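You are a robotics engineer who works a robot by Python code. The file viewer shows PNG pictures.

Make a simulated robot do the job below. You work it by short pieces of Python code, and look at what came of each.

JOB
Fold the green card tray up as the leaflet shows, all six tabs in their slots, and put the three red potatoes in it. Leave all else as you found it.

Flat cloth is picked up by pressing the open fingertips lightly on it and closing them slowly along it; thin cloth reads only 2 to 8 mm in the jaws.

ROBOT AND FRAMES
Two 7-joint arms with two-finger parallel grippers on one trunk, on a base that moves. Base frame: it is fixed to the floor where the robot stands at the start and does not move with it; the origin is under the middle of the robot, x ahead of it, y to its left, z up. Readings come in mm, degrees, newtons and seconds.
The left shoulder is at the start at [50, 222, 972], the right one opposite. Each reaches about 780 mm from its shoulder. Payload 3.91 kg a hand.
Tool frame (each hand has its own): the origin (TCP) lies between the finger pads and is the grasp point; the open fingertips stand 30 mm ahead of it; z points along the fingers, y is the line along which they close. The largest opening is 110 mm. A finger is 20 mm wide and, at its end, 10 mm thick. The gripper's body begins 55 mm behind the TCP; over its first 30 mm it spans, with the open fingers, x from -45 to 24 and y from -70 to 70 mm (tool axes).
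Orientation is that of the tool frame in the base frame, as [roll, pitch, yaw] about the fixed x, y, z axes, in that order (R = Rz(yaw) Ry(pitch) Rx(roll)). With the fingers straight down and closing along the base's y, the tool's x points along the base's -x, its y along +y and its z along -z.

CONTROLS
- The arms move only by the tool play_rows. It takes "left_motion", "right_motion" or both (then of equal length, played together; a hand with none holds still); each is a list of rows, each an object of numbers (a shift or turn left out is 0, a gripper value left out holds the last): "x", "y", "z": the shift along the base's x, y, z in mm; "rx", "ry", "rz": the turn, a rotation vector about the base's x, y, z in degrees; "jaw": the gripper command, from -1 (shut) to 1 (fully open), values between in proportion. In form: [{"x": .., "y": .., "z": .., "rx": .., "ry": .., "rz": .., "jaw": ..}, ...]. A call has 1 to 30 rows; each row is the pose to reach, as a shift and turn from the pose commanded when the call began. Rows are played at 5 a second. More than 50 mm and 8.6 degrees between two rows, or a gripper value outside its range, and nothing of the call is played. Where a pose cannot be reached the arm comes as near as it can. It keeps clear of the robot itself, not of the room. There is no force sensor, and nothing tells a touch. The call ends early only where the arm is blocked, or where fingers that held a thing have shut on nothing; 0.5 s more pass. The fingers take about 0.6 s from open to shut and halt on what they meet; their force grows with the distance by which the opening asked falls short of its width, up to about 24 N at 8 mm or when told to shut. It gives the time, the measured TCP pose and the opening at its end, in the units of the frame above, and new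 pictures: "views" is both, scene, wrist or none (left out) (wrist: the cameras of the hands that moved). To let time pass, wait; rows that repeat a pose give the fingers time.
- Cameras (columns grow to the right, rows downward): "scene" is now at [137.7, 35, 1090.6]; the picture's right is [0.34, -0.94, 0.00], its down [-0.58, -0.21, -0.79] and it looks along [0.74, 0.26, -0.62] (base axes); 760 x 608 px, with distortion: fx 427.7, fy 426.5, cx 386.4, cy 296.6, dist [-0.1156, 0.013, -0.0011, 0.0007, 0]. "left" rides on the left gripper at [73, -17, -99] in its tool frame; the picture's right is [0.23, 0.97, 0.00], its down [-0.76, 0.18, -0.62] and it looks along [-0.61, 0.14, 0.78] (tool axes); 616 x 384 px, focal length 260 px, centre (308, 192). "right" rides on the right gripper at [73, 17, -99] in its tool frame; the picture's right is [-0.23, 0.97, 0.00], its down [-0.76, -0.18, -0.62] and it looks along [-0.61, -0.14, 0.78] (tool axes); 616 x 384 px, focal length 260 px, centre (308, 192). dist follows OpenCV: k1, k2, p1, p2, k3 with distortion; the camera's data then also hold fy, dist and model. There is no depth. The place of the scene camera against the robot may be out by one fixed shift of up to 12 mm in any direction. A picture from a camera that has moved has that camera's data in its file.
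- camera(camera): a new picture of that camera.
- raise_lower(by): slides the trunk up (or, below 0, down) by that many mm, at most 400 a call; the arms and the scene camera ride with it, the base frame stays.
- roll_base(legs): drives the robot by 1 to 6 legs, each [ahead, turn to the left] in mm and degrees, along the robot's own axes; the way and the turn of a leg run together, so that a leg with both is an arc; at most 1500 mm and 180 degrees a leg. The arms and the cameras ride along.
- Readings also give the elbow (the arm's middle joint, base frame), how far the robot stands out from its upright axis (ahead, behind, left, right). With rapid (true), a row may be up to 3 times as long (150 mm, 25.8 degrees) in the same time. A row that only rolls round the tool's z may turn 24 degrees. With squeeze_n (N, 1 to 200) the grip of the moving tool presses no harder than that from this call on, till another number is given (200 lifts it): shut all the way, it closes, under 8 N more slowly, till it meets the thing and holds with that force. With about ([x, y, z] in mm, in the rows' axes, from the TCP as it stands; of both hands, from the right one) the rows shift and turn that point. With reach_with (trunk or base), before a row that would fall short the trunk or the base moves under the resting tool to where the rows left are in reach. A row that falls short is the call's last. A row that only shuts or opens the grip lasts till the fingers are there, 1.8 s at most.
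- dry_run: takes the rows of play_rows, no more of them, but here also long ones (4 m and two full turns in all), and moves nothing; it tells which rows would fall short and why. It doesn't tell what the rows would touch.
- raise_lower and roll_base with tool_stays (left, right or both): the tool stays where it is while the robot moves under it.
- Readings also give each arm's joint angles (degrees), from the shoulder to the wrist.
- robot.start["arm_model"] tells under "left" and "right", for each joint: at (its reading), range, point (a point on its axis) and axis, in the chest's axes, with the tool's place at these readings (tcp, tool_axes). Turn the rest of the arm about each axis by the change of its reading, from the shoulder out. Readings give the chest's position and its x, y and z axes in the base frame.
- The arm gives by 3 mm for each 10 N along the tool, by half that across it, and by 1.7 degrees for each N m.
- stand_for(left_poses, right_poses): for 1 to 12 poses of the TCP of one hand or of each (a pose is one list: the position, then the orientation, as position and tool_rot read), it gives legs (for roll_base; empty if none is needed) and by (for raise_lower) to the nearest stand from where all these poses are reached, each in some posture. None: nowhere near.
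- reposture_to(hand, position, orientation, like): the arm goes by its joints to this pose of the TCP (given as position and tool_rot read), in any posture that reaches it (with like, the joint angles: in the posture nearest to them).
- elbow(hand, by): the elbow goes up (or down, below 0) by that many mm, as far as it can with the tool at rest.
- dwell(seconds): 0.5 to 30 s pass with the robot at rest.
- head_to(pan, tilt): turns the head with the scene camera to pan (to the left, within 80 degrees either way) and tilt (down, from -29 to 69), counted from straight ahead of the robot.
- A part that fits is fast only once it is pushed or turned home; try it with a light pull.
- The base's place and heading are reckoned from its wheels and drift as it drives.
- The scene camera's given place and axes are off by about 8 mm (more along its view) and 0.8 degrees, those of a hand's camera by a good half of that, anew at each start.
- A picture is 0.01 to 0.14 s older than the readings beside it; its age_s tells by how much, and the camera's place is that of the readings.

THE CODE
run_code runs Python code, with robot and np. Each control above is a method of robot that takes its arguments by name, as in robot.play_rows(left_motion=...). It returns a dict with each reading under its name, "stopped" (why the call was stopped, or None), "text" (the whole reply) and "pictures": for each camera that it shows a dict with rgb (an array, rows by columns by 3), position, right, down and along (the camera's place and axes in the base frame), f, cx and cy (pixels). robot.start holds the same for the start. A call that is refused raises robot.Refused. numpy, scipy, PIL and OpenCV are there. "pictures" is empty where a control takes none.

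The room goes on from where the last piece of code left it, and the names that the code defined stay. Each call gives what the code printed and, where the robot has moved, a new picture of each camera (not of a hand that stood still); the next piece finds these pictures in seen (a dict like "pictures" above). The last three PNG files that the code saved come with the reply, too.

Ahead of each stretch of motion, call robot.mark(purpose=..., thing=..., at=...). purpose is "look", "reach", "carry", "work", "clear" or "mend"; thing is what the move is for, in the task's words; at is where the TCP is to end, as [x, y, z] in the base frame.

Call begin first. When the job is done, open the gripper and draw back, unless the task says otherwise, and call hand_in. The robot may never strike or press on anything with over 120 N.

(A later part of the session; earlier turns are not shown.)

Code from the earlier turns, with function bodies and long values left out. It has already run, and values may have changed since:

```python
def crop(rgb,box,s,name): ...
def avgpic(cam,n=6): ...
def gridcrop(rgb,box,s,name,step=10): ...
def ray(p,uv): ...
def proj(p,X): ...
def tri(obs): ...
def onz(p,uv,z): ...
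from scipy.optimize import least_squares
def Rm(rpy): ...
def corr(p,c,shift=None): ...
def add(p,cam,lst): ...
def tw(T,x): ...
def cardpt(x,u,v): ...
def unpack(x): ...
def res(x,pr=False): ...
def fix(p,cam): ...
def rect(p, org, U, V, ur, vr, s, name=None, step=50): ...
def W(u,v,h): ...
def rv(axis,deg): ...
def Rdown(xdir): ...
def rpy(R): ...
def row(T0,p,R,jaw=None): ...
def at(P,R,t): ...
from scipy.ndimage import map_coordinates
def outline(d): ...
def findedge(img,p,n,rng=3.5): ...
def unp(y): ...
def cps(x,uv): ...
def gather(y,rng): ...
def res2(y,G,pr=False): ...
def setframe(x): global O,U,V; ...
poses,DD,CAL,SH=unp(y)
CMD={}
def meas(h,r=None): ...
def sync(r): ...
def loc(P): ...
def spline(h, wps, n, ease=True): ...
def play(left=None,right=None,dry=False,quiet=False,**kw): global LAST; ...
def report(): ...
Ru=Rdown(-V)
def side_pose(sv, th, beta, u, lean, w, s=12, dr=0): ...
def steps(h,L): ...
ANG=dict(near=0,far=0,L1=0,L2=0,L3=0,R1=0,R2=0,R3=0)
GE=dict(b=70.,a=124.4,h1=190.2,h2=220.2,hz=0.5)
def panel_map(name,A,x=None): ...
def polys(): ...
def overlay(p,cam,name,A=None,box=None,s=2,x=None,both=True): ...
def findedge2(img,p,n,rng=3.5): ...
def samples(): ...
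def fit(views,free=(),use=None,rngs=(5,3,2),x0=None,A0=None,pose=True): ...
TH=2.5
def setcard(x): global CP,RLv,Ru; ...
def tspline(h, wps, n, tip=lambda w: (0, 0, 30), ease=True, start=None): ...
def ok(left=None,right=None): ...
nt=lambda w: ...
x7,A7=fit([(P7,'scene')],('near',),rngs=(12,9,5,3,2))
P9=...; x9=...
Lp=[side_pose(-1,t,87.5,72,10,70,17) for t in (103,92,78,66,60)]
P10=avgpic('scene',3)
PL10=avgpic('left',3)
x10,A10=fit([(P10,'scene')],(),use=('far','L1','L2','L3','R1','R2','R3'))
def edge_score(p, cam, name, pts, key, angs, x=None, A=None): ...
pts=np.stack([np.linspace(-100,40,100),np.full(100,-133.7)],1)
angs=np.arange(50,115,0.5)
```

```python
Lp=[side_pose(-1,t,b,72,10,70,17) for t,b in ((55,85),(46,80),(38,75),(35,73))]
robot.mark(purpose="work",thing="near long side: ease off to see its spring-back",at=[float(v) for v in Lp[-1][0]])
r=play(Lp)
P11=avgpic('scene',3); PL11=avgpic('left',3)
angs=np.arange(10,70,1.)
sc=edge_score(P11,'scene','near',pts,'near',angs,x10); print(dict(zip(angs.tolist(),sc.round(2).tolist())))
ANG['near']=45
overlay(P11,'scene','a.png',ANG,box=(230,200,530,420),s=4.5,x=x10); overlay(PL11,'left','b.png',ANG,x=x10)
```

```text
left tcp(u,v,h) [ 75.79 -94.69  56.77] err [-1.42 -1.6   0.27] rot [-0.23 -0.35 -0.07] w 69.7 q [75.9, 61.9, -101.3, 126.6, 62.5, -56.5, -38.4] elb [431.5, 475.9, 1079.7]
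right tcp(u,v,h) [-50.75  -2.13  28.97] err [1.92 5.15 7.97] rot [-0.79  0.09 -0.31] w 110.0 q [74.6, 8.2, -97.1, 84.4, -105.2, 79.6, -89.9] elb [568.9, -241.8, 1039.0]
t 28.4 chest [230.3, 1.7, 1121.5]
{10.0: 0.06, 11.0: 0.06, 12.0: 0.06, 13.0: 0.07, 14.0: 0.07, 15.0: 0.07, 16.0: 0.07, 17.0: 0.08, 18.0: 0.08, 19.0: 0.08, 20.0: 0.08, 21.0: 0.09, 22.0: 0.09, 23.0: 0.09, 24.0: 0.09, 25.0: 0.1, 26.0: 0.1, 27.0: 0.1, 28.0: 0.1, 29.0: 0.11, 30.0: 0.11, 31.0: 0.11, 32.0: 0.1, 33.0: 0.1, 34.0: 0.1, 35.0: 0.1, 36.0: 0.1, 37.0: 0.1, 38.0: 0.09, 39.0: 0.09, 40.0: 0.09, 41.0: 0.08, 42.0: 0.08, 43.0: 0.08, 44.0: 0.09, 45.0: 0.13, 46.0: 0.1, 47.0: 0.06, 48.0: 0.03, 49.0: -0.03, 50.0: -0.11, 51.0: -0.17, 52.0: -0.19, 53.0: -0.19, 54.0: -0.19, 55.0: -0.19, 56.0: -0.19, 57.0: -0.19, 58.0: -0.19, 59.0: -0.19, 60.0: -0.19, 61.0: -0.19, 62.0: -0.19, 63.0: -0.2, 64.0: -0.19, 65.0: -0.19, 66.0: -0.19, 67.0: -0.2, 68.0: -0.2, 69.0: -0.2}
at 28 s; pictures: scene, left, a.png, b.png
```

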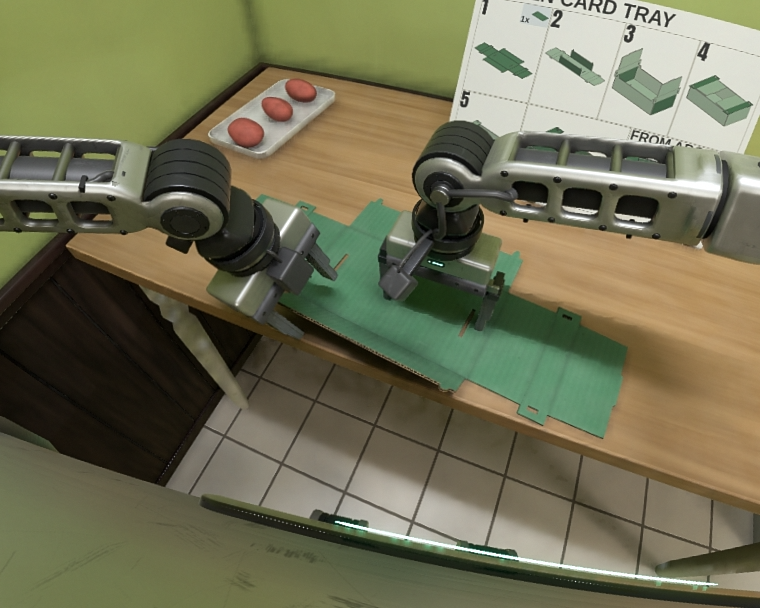

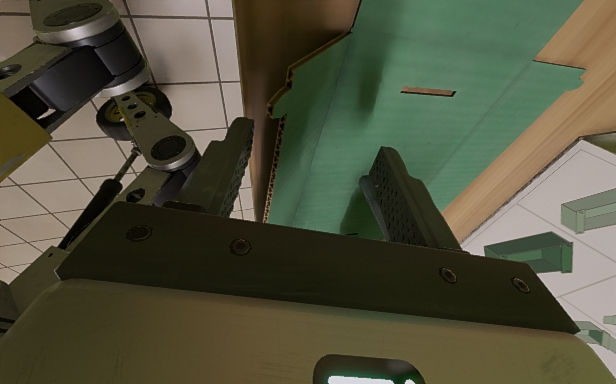

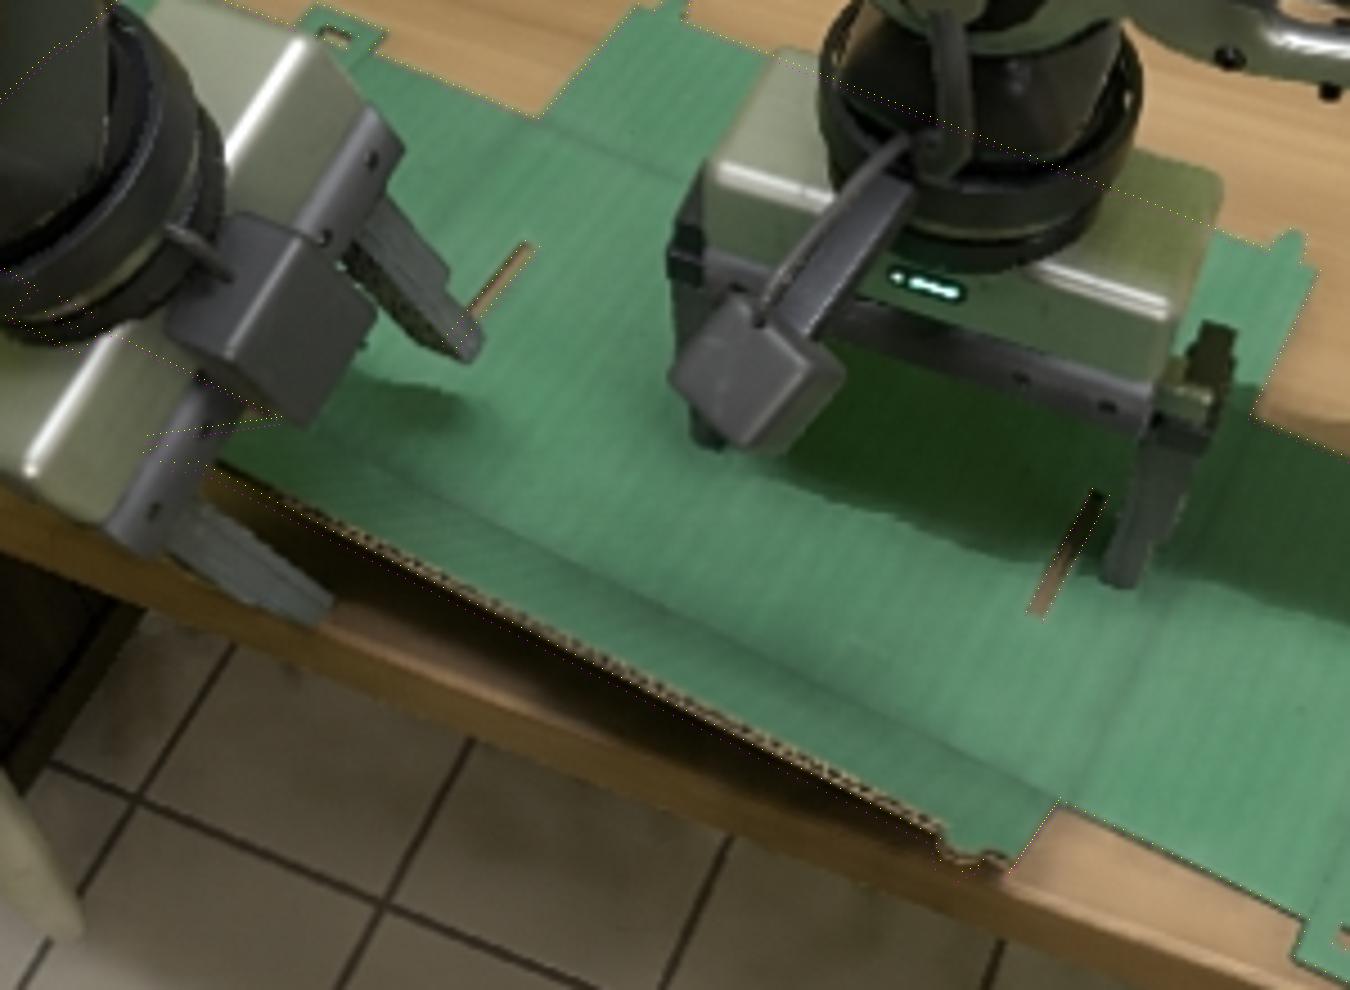

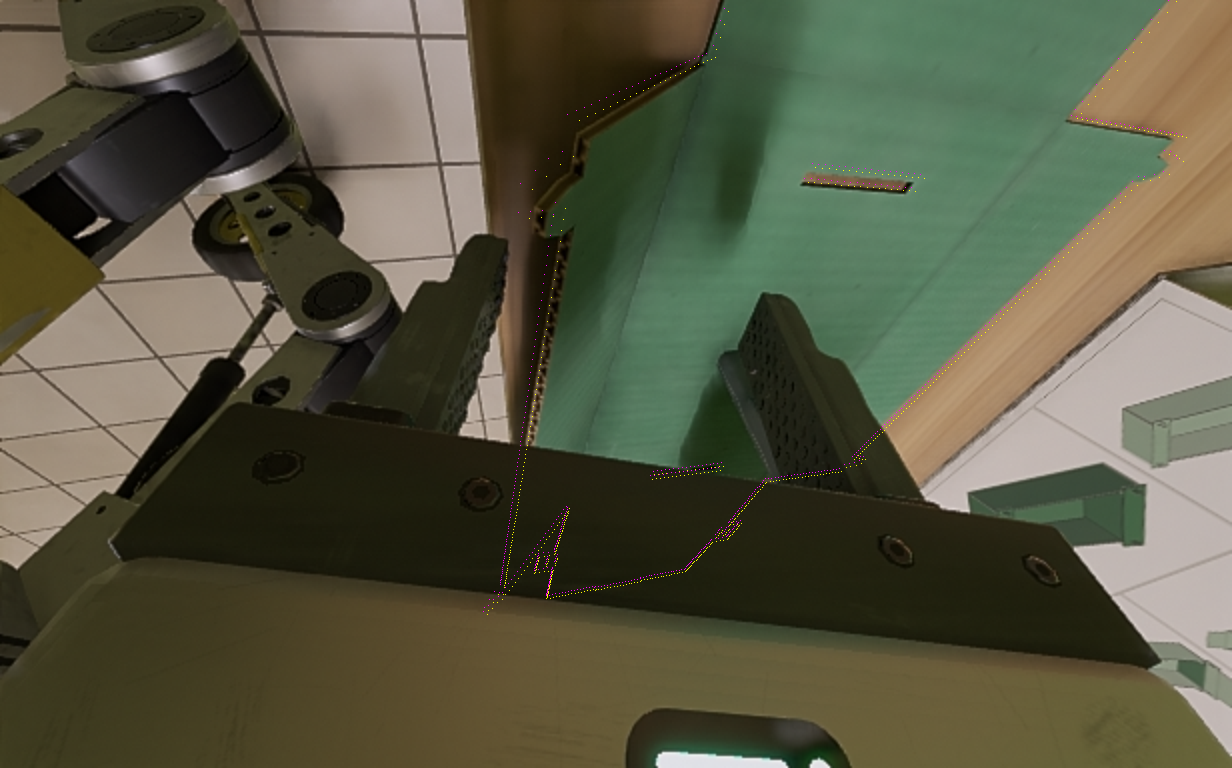

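```python
setcard(x10)
Rc=CMD['right'][1]
Rp=tspline('right',[(0.25,W(-51,-2,4),Rc,110),(0.62,W(-42,0,4),Ru,90),(1,W(-42,0,-9),Ru,90)],9)
robot.mark(purpose="reach",thing="floor of the green card tray: hold it down clear of the side's swing",at=[float(v) for v in Rp[-1][0]])
r=play(right=Rp,quiet=True)
Lp=[side_pose(-1,t,b,74,10,70,s_) for t,b,s_ in ((41,75,17),(52,79,17),(67,84,17),(84,88,16),(101,90,14),(117,90,12),(130,90,12),(139,90,12),(144,90,12),(145,90,12))]
robot.mark(purpose="work",thing="bend the near long side past upright so that it stays up",at=[float(v) for v in Lp[-1][0]])
r=play(Lp)
P12=avgpic('scene',3); PL12=avgpic('left',3); PR12=avgpic('right',3)
ANG['near']=142; x12,A12=fit([(P12,'scene')],(),use=('far','L1','L2','L3','R1','R2','R3'))
overlay(P12,'scene','a.png',ANG,box=(230,200,530,420),s=4.5,x=x12); overlay(PL12,'left','b.png',ANG,x=x12); overlay(PR12,'right','c.png',ANG,x=x12)
```

```text
left tcp(u,v,h) [77.12  3.18 62.07] err [-2.08 -3.45  3.09] rot [ 0.49 -0.3  -0.14] w 70.5 q [80.8, 38.7, -97.8, 91.1, 91.5, -71.2, -56.7] elb [521.8, 395.3, 1078.9]
right tcp(u,v,h) [-41.34   3.18  29.97] err [0.66 3.18 8.97] rot [-0.3  -0.   -0.06] w 88.9 q [74.2, 6.3, -96.3, 80.7, -104.6, 79.8, -85.3] elb [570.3, -231.2, 1037.8]
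t 32.7 chest [228.8, 0.3, 1121.2]
pose [663.9   75.3  -19.01 763.13] d(u,v,yaw) [-0.25  1.54] -1.06 {} sd [0.07 0.07 0.02] n {'far': 33, 'L1': 17, 'L2': 10, 'L3': 45, 'R1': 26, 'R2': 20, 'R3': 49} med 0.18
at 33 s; pictures: scene, right, left, a.png, b.png, c.png
```

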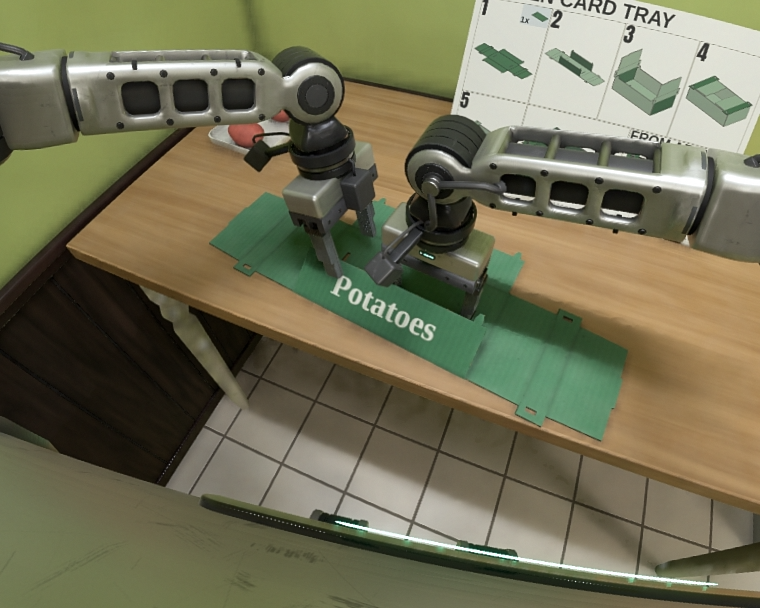

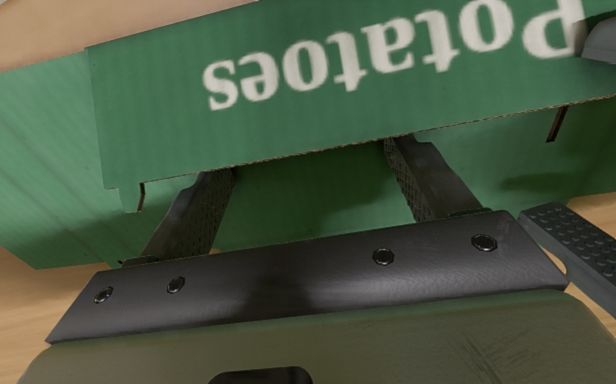

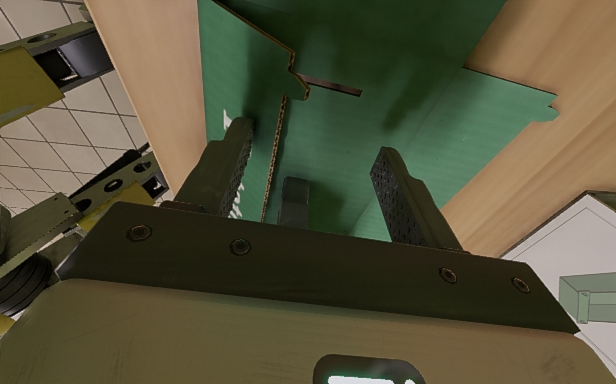

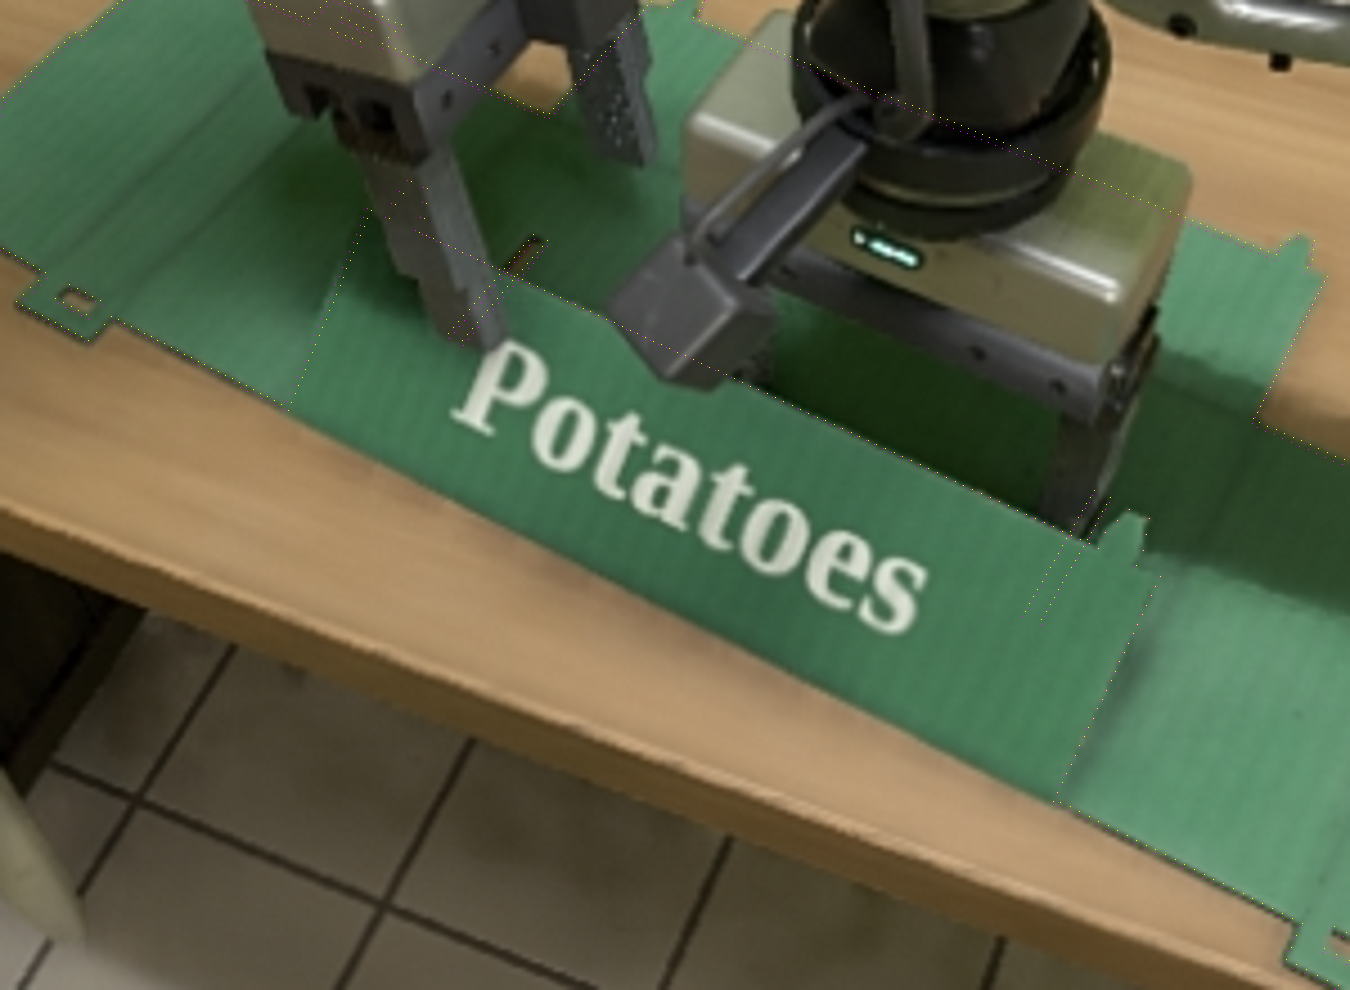

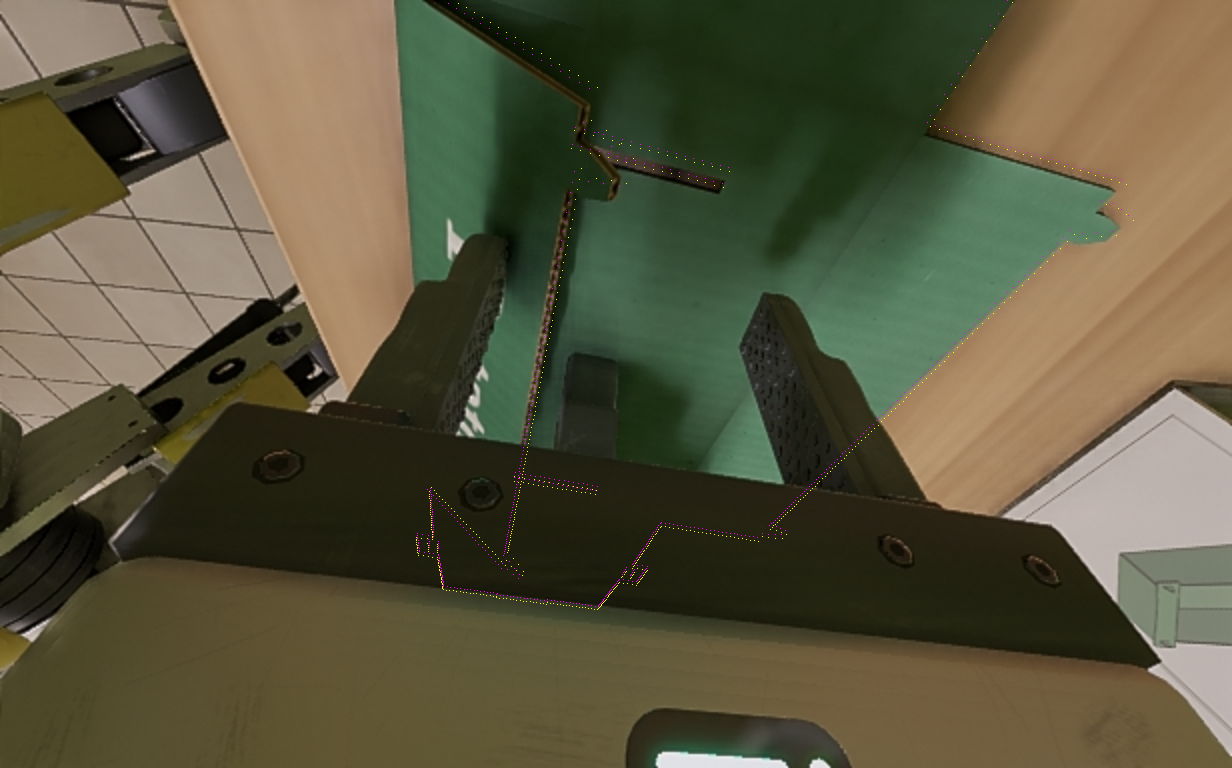

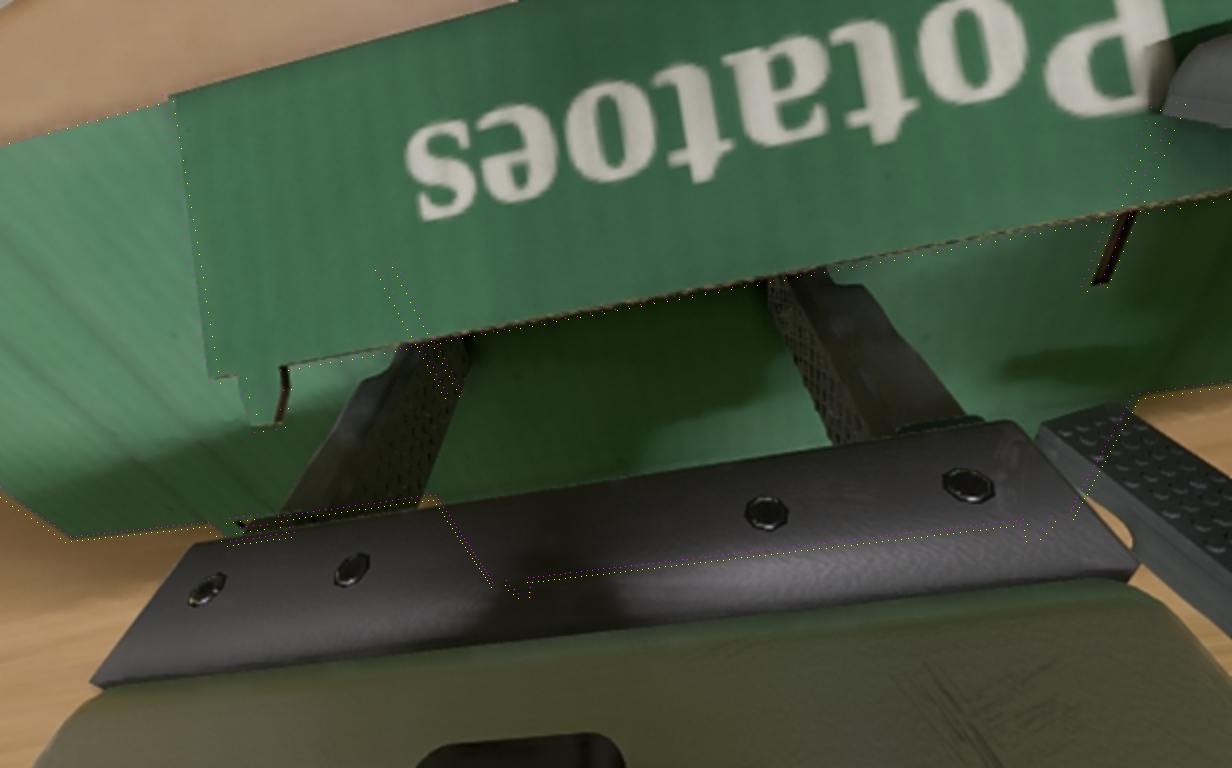

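```python
setcard(x12)
Lp=[side_pose(-1,t,90,74,10,70,12) for t in (138,124,106,90,79,75)]
robot.mark(purpose="work",thing="near long side: let it spring back",at=[float(v) for v in Lp[-1][0]])
r=play(Lp)
P13=avgpic('scene',3); PL13=avgpic('left',3); PR13=avgpic('right',3)
ANG['near']=84; x13,A13=fit([(P13,'scene')],(),use=('far','L1','L2','L3','R1','R2','R3'))
angs=np.arange(66,100,1.)
sc=edge_score(P13,'scene','near',pts,'near',angs,x13); print(dict(zip(angs.tolist(),sc.round(2).tolist())))
overlay(P13,'scene','a.png',ANG,box=(230,200,530,420),s=4.5,x=x13); overlay(PL13,'left','b.png',ANG,x=x13)
```

```text
left tcp(u,v,h) [ 78.73 -55.15  77.87] err [-0.48 -2.46  0.37] rot [-0.1   0.    0.02] w 69.7 q [83.0, 48.1, -99.2, 107.0, 89.1, -71.2, -50.9] elb [490.9, 434.3, 1087.9]
right tcp(u,v,h) [-41.05   2.4   29.97] err [0.72 3.17 8.97] rot [-0.2  -0.1  -0.06] w 88.9 q [74.2, 6.3, -96.3, 80.7, -104.6, 79.8, -85.3] elb [570.3, -231.2, 1037.8]
t 34.2 chest [229.2, 0.3, 1121.4]
pose [663.71  75.34 -19.   763.13] d(u,v,yaw) [-0.02 -0.2 ] 0.0 {} sd [0.08 0.07 0.02] n {'far': 43, 'L1': 10, 'L2': 10, 'L3': 25, 'R1': 26, 'R2': 20, 'R3': 49} med 0.16
{66.0: -0.06, 67.0: -0.05, 68.0: -0.07, 69.0: -0.11, 70.0: -0.16, 71.0: -0.15, 72.0: -0.05, 73.0: 0.02, 74.0: 0.03, 75.0: -0.02, 76.0: -0.09, 77.0: -0.16, 78.0: -0.2, 79.0: -0.2, 80.0: -0.2, 81.0: -0.21, 82.0: -0.21, 83.0: -0.21, 84.0: -0.21, 85.0: -0.21, 86.0: -0.21, 87.0: -0.21, 88.0: -0.21, 89.0: -0.21, 90.0: -0.21, 91.0: -0.21, 92.0: -0.21, 93.0: -0.21, 94.0: -0.21, 95.0: -0.21, 96.0: -0.21, 97.0: -0.21, 98.0: -0.21, 99.0: -0.2}
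at 34 s; pictures: scene, left, a.png, b.png
```

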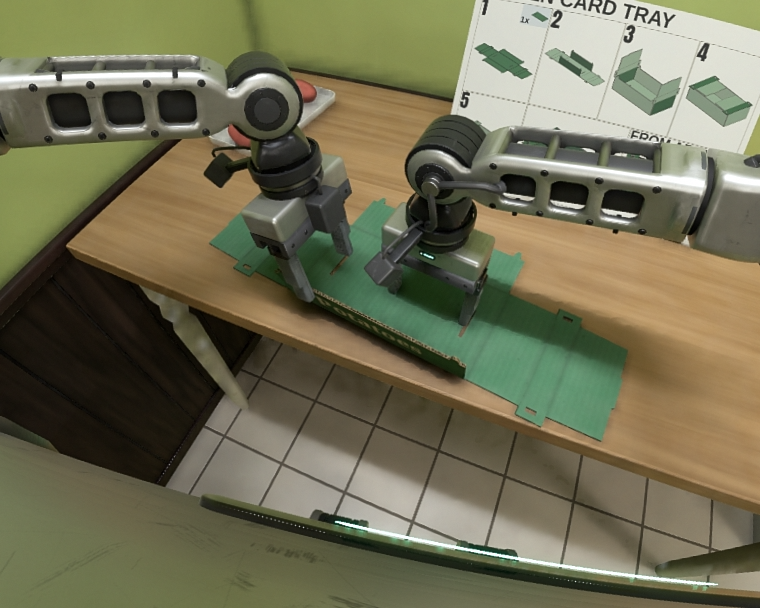

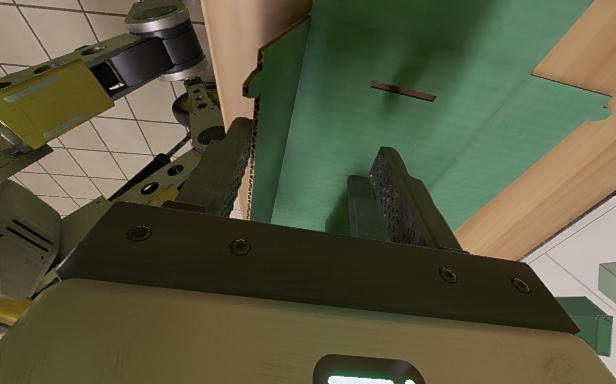

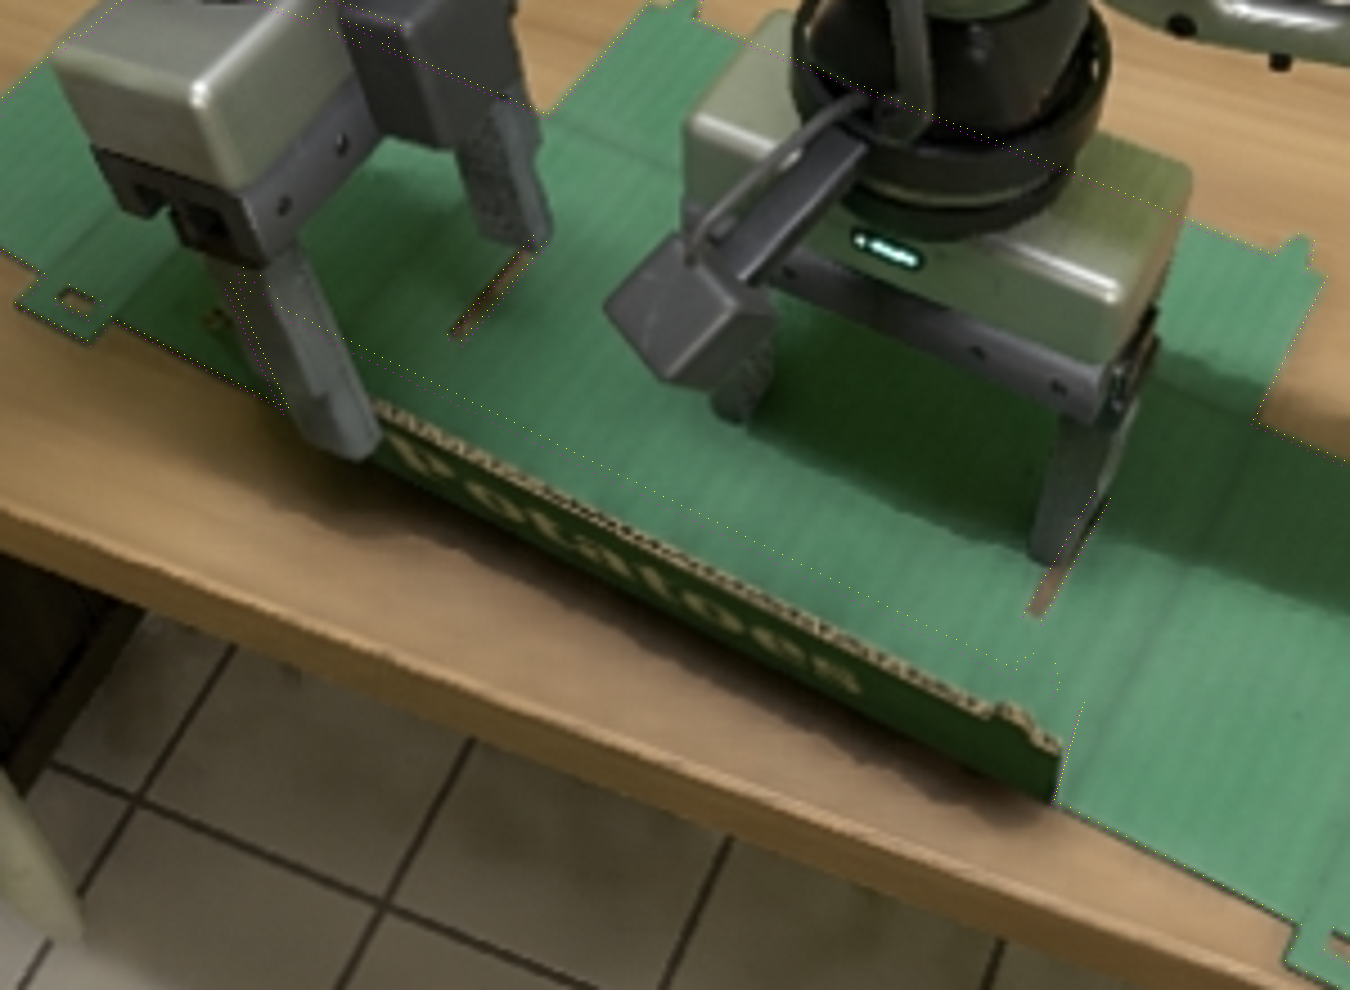

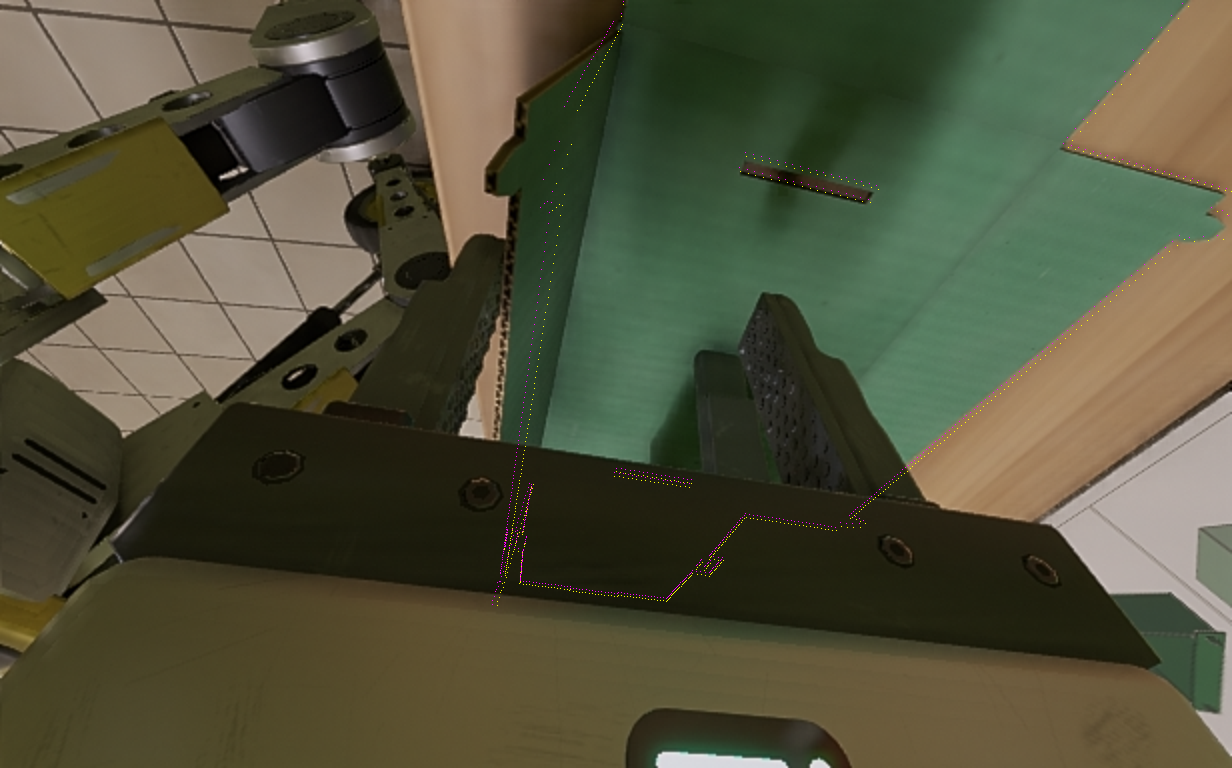

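```python
Lp=[side_pose(-1,t,90,74,10,70,14) for t in (70,60,54)]
r=play(Lp)
P14=avgpic('scene',3); PL14=avgpic('left',3)
angs=np.arange(44,80,1.)
sc=edge_score(P14,'scene','near',pts,'near',angs,x13); print(dict(zip(angs.tolist(),sc.round(2).tolist())))
ANG['near']=65
overlay(PL14,'left','b.png',ANG,x=x13)
```

```text
left tcp(u,v,h) [ 78.27 -76.14  67.27] err [-0.94 -2.69  2.17] rot [-0.1   0.    0.02] w 69.7 q [81.5, 50.9, -100.2, 111.1, 86.4, -69.6, -49.3] elb [483.4, 441.1, 1087.4]
right tcp(u,v,h) [-41.05   2.4   29.97] err [0.72 3.17 8.97] rot [-0.2  -0.1  -0.06] w 88.9 q [74.2, 6.3, -96.3, 80.8, -104.6, 79.8, -85.3] elb [570.3, -231.2, 1037.8]
t 35.2 chest [229.2, 0.3, 1121.4]
{44.0: 0.09, 45.0: 0.1, 46.0: 0.1, 47.0: 0.1, 48.0: 0.1, 49.0: 0.09, 50.0: 0.09, 51.0: 0.09, 52.0: 0.09, 53.0: 0.08, 54.0: 0.09, 55.0: 0.09, 56.0: 0.09, 57.0: 0.08, 58.0: 0.07, 59.0: 0.06, 60.0: 0.05, 61.0: 0.01, 62.0: -0.06, 63.0: -0.08, 64.0: -0.07, 65.0: -0.07, 66.0: -0.08, 67.0: -0.07, 68.0: 0.0, 69.0: 0.03, 70.0: 0.02, 71.0: -0.05, 72.0: -0.13, 73.0: -0.19, 74.0: -0.2, 75.0: -0.2, 76.0: -0.2, 77.0: -0.2, 78.0: -0.2, 79.0: -0.2}
at 35 s; pictures: scene, left, b.png
```

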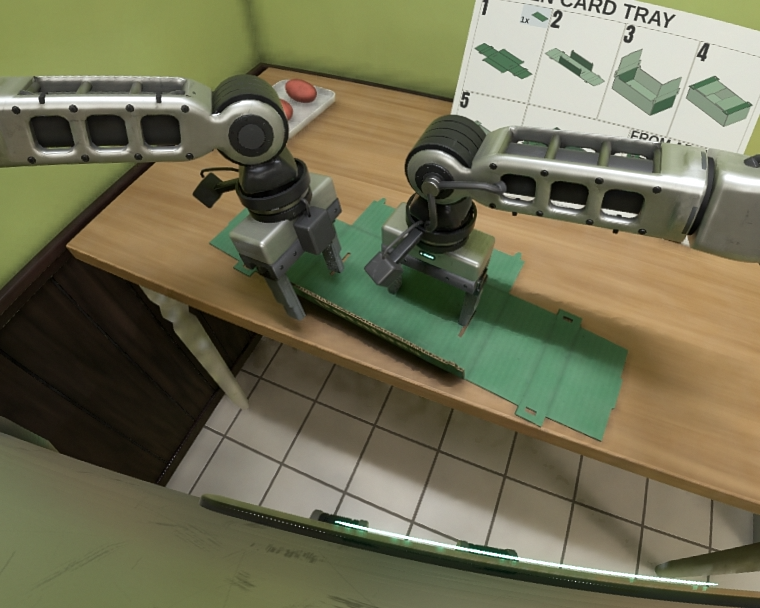

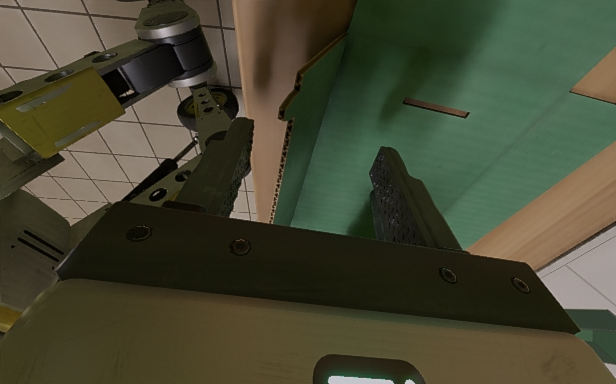

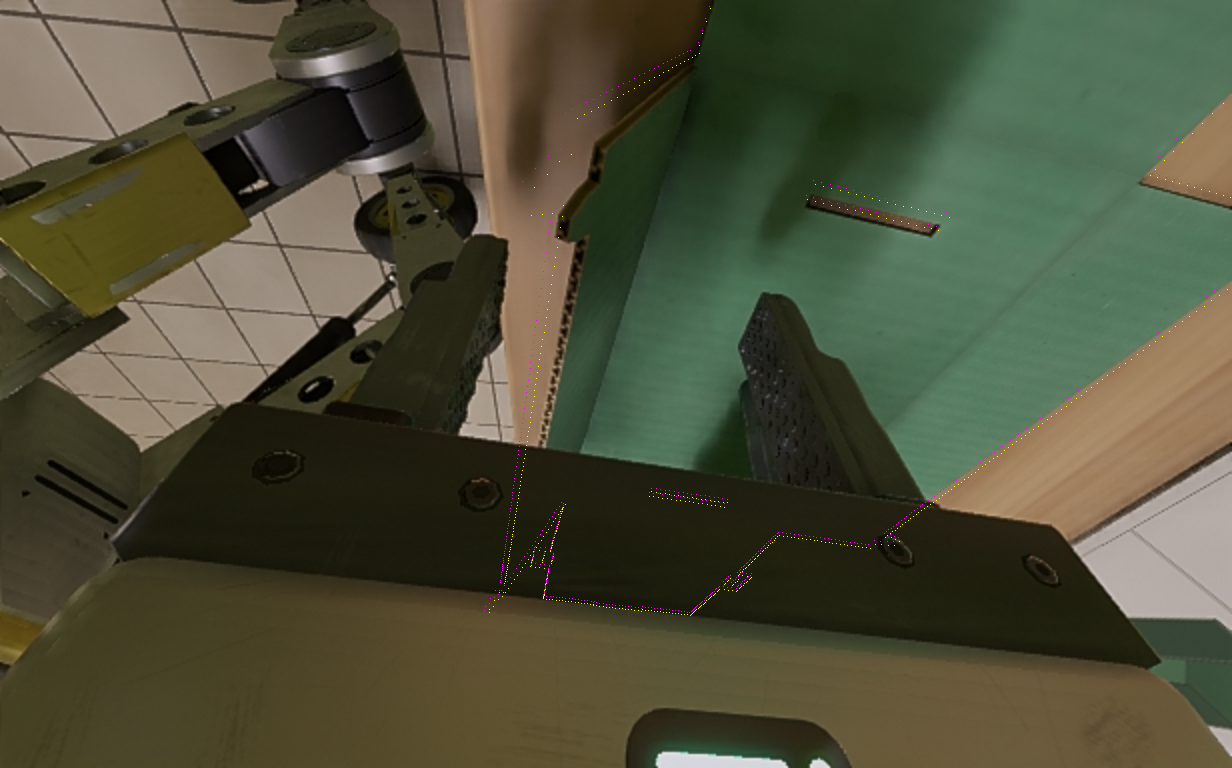

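```python
from matplotlib.path import Path as MPath
```

```text
Traceback (most recent call last):
  File "code28", line 2, in <module>
    from matplotlib.path import Path as MPath
ModuleNotFoundError: No module named 'matplotlib'
at 35 s; pictures: none, as the robot has not moved
```

```python
def inflat(u,v):
    u=abs(u);v=abs(v)
    if u<=124.4 and v<=70: return not(92.3<u<97.3 and v<23)
    if u<=122.5 and v<=133.7: return True
    if 133.7<v<=146 and u<122:
        k=max(0,(v-138.5)/7.5); return 105.5+3*k<u<116-2*k
    if 124.4<u<=190.2: return v<=69.6
    if 190.2<u<=220.2: return v<=80.4 and not(197.5<u<210.3 and 66.5<v<73)
    if 220.2<u<=284.1: return v<=66.9-3*(u-220.2)/63.9
    return 284.1<u<=287 and v<21
def samples2():
    S={}
    for n,ps in polys().items():
        L=[]
        for pl_ in ps:
            for i in range(len(pl_)-1):
                ln=np.linalg.norm(pl_[i+1]-pl_[i]); m=max(1,int(ln/3.5)); t=(pl_[i+1]-pl_[i])/ln; nn=np.array([-t[1],t[0]])
                mid=(pl_[i]+pl_[i+1])/2
                if inflat(*(mid+nn*1.0)): nn=-nn
                for fr in (np.arange(m)+1)/(m+1): L.append(np.r_[pl_[i]+(pl_[i+1]-pl_[i])*fr,t,nn])
        S[n]=np.array(L)
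    return S
SM2=samples2()
def findedge3(img,p,n,rng):
    ts=np.arange(-rng-1.5,rng+1.51,0.1); pts=p[None]+ts[:,None]*n[None]
    if pts.min()<1 or pts[:,0].max()>img.shape[1]-2 or pts[:,1].max()>img.shape[0]-2: return None
    c=np.stack([map_coordinates(img[...,k],[pts[:,1],pts[:,0]],order=1) for k in range(3)],1)
    g=c[:,1]-c[:,0]; gr=g/(c[:,1]+c[:,0]+8)
    good=np.where((gr>0.14)&(ts<0.5))[0]
    if len(good)<8: return None
    i0=good[max(0,len(good)-25)]; g0=np.median(g[good[-25:]])
    bad=np.where((gr<0.05)&(np.arange(len(ts))>i0))[0]
    if not len(bad): return None
    a=c[i0:i0+6].mean(0); j=min(len(ts),bad[0]+8); dd=np.linalg.norm(c[i0:j]-a,axis=1)
    return pts[i0+np.argmax(dd>0.5*dd.max())]
def gather3(q,img,x,A,use,rng):
    G=[]
    for n,S in SM2.items():
        if use and n not in use: continue
        f=panel_map(n,A,x); w0=f(S[:,:2]); nrm=f(S[:1,:2])[0]-f(S[:1,:2],1)[0]
        dep=0 if nrm@(q['position']-w0[0])>0 else TH
        w0=f(S[:,:2],dep); a=proj(q,w0);b=proj(q,f(S[:,:2]+S[:,2:4],dep));c=proj(q,f(S[:,:2]+S[:,4:6],dep)); L=[]
        for i in range(len(S)):
            dd=w0[i]-q['position']; dd/=np.linalg.norm(dd)
            if dd@q['along']<0.55 or abs(dd@nrm)<0.12: continue
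            t=b[i]-a[i]; t/=np.linalg.norm(t); nn=np.array([-t[1],t[0]]); nn*=np.sign(nn@(c[i]-a[i])); e=findedge3(img,a[i],nn,rng)
            if e is not None: L.append(np.r_[S[i,:2],e,nn])
        if L: G.append((n,dep,np.array(L)))
    return G
def fit3(p,cam,x,A0,free,use=None,rngs=(10,6,3,2),sig=(2.5,.5),pr=True,name=None,box=None,s_=2):
    q0=fix(p,cam); img=p['rgb'].astype(float); z=np.r_[np.zeros(6),[A0[k] for k in free]].astype(float); z0=z.copy()
    def un(z): A=dict(A0); A.update(zip(free,z[6:])); return corr(q0,z[:6]),A
    for rng in rngs:
        q,A=un(z); G=gather3(q,img,x,A,use,rng)
        def rs(z):
            q,A=un(z); r=[((proj(q,panel_map(n,A,x)(L[:,:2],dep))-L[:,2:4])*L[:,4:6]).sum(1)/0.5 for n,dep,L in G]
            r=np.concatenate(r); fs=1.5 if rng<=3 else rng; r=np.sign(r)*fs*np.sqrt(np.log1p((r/fs)**2))
            return np.r_[r,(z-z0)/np.r_[[sig[0]]*3,[sig[1]]*3,[30]*len(free)]]
        s=least_squares(rs,z); z=s.x
    q,A=un(z); sd=np.sqrt(np.diag(np.linalg.pinv(s.jac.T@s.jac)))
    if pr: print(cam,{k:round(float(A[k]),1) for k in free},'sd',sd[6:],'cam',z[:6],'n',{n:len(L) for n,d,L in G},'med',round(float(np.median(np.abs(s.fun)))*0.5,2),'cost',round(s.cost/len(s.fun),3))
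    if name:
        global fix
        f0=fix; fix=lambda p,c:q
        try: overlay(p,cam,name,A,box=box,s=s_,x=x)
        finally: fix=f0
    return q,A
```

```text
Traceback (most recent call last):
  File "code29", line 64
SyntaxError: name 'fix' is used prior to global declaration
at 35 s; pictures: none, as the robot has not moved
```

```python
def fix(p,cam):
    if p.get('fixed'): return p
    q=corr(p,CAL[cam],SH if cam=='scene' else None); q['fixed']=True; return q
def inflat(u,v):
    u=abs(u);v=abs(v)
    if u<=124.4 and v<=70: return not(92.3<u<97.3 and v<23)
    if u<=122.5 and v<=133.7: return True
    if 133.7<v<=146 and u<122:
        k=max(0,(v-138.5)/7.5); return 105.5+3*k<u<116-2*k
    if 124.4<u<=190.2: return v<=69.6
    if 190.2<u<=220.2: return v<=80.4 and not(197.5<u<210.3 and 66.5<v<73)
    if 220.2<u<=284.1: return v<=66.9-3*(u-220.2)/63.9
    return 284.1<u<=287 and v<21
def samples2():
    S={}
    for n,ps in polys().items():
        L=[]
        for pl_ in ps:
            for i in range(len(pl_)-1):
                ln=np.linalg.norm(pl_[i+1]-pl_[i]); m=max(1,int(ln/3.5)); t=(pl_[i+1]-pl_[i])/ln; nn=np.array([-t[1],t[0]])
                mid=(pl_[i]+pl_[i+1])/2
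                if inflat(*(mid+nn*1.0)): nn=-nn
                for fr in (np.arange(m)+1)/(m+1): L.append(np.r_[pl_[i]+(pl_[i+1]-pl_[i])*fr,t,nn])
        S[n]=np.array(L)
    return S
SM2=samples2()
def findedge3(img,p,n,rng):
    ts=np.arange(-rng-1.5,rng+1.51,0.1); pts=p[None]+ts[:,None]*n[None]
    if pts.min()<1 or pts[:,0].max()>img.shape[1]-2 or pts[:,1].max()>img.shape[0]-2: return None
    c=np.stack([map_coordinates(img[...,k],[pts[:,1],pts[:,0]],order=1) for k in range(3)],1)
    g=c[:,1]-c[:,0]; gr=g/(c[:,1]+c[:,0]+8)
    good=np.where((gr>0.14)&(ts<0.5))[0]
    if len(good)<8: return None
    i0=good[max(0,len(good)-25)]
    bad=np.where((gr<0.05)&(np.arange(len(ts))>i0))[0]
    if not len(bad): return None
    a=c[i0:i0+6].mean(0); j=min(len(ts),bad[0]+8); dd=np.linalg.norm(c[i0:j]-a,axis=1)
    return pts[i0+np.argmax(dd>0.5*dd.max())]
def gather3(q,img,x,A,use,rng):
    G=[]
    for n,S in SM2.items():
        if use and n not in use: continue
        f=panel_map(n,A,x); w0=f(S[:,:2]); nrm=f(S[:1,:2])[0]-f(S[:1,:2],1)[0]
        dep=0 if nrm@(q['position']-w0[0])>0 else TH
        w0=f(S[:,:2],dep); a=proj(q,w0);b=proj(q,f(S[:,:2]+S[:,2:4],dep));c=proj(q,f(S[:,:2]+S[:,4:6],dep)); L=[]
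        for i in range(len(S)):
            dd=w0[i]-q['position']; dd/=np.linalg.norm(dd)
            if dd@q['along']<0.55 or abs(dd@nrm)<0.12: continue
            t=b[i]-a[i]; t/=np.linalg.norm(t); nn=np.array([-t[1],t[0]]); nn*=np.sign(nn@(c[i]-a[i])); e=findedge3(img,a[i],nn,rng)
            if e is not None: L.append(np.r_[S[i,:2],e,nn])
        if L: G.append((n,dep,np.array(L)))
    return G
def fit3(p,cam,x,A0,free,use=None,rngs=(10,6,3,2),sig=(2.5,.5),pr=True,name=None,box=None,s_=2):
    q0=fix(p,cam); img=p['rgb'].astype(float); z=np.r_[np.zeros(6),[A0[k] for k in free]].astype(float); z0=z.copy()
    def un(z): A=dict(A0); A.update(zip(free,z[6:])); return corr(q0,z[:6]),A
    for rng in rngs:
        q,A=un(z); G=gather3(q,img,x,A,use,rng)
        def rs(z):
            q,A=un(z); r=[((proj(q,panel_map(n,A,x)(L[:,:2],dep))-L[:,2:4])*L[:,4:6]).sum(1)/0.5 for n,dep,L in G]
            r=np.concatenate(r); fs=1.5 if rng<=3 else rng; r=np.sign(r)*fs*np.sqrt(np.log1p((r/fs)**2))
            return np.r_[r,(z-z0)/np.r_[[sig[0]]*3,[sig[1]]*3,[30]*len(free)]]
        s=least_squares(rs,z); z=s.x
    q,A=un(z); sd=np.sqrt(np.diag(np.linalg.pinv(s.jac.T@s.jac)))
    if pr: print(cam,{k:round(float(A[k]),1) for k in free},'sd',sd[6:],'cam',z[:6],'n',{n:len(L) for n,d,L in G},'med',round(float(np.median(np.abs(s.fun)))*0.5,2),'cost',round(s.cost/len(s.fun),3))
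    if name: overlay(q,cam,name,A,box=box,s=s_,x=x)
    return q,A
def An(**k): A=dict(ANG); A.update(k); return A
for hz in (0.5,0.0):
    GE['hz']=hz; print('hz',hz)
    fit3(PL11,'left',x10,An(near=46.5),('near',))
    fit3(PL12,'left',x12,An(near=139),('near',),name='a.png' if hz else None)
    fit3(PR12,'right',x12,An(near=140),('near',))
    fit3(PL13,'left',x13,An(near=73.7),('near',))
    fit3(PL14,'left',x13,An(near=69.5),('near',),name='b.png' if hz else None)
GE['hz']=0.5
gridcrop(PL14['rgb'],(270,15,370,135),9,'c.png')
```

```text
hz 0.5
left {'near': 49.0} sd [0.12] cam [ 1.3  -1.66 -2.02 -0.38  0.3   0.16] n {'base': 34, 'near': 47, 'far': 73, 'L1': 11} med 0.14 cost 0.141
left {'near': 139.0} sd [0.35] cam [-0.75 -2.12 -3.03 -0.37  0.3   0.14] n {'base': 24, 'near': 50, 'far': 52, 'L1': 8} med 0.19 cost 0.219
right {'near': 140.0} sd [0.36] cam [-0.45  0.93 -1.   -0.09 -0.18  0.11] n {'base': 13, 'near': 37, 'far': 3, 'L1': 6, 'R1': 12, 'R2': 5, 'R3': 27} med 0.2 cost 0.206
left {'near': 74.2} sd [0.16] cam [-0.36 -1.37 -5.41 -0.76 -0.16  0.07] n {'base': 34, 'near': 53, 'far': 67, 'L1': 10} med 0.14 cost 0.267
left {'near': 70.0} sd [0.14] cam [-0.35 -2.54 -4.9  -0.54 -0.02  0.06] n {'base': 28, 'near': 48, 'far': 56, 'L1': 7} med 0.11 cost 0.11
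hz 0.0
left {'near': 49.2} sd [0.15] cam [ 0.92 -1.09 -2.79 -0.32  0.25  0.14] n {'base': 34, 'near': 48, 'far': 73, 'L1': 11} med 0.19 cost 0.189
left {'near': 140.6} sd [0.37] cam [-1.14 -1.89 -2.06 -0.22  0.54  0.16] n {'base': 24, 'near': 49, 'far': 53, 'L1': 8} med 0.17 cost 0.331
right {'near': 140.2} sd [0.33] cam [-1.98  2.69 -1.5   0.43  0.    0.02] n {'base': 15, 'near': 40, 'far': 3, 'L1': 6, 'R1': 14, 'R2': 6, 'R3': 27} med 0.29 cost 0.297
left {'near': 74.8} sd [0.17] cam [ 0.97 -0.96 -7.89 -0.97 -0.7  -0.22] n {'base': 40, 'near': 53, 'far': 67, 'L1': 9} med 0.25 cost 0.379
left {'near': 70.3} sd [0.17] cam [-0.93 -2.   -5.92 -0.47 -0.09  0.02] n {'base': 28, 'near': 48, 'far': 56, 'L1': 6} med 0.12 cost 0.195
at 35 s; pictures: a.png, b.png, c.png
```

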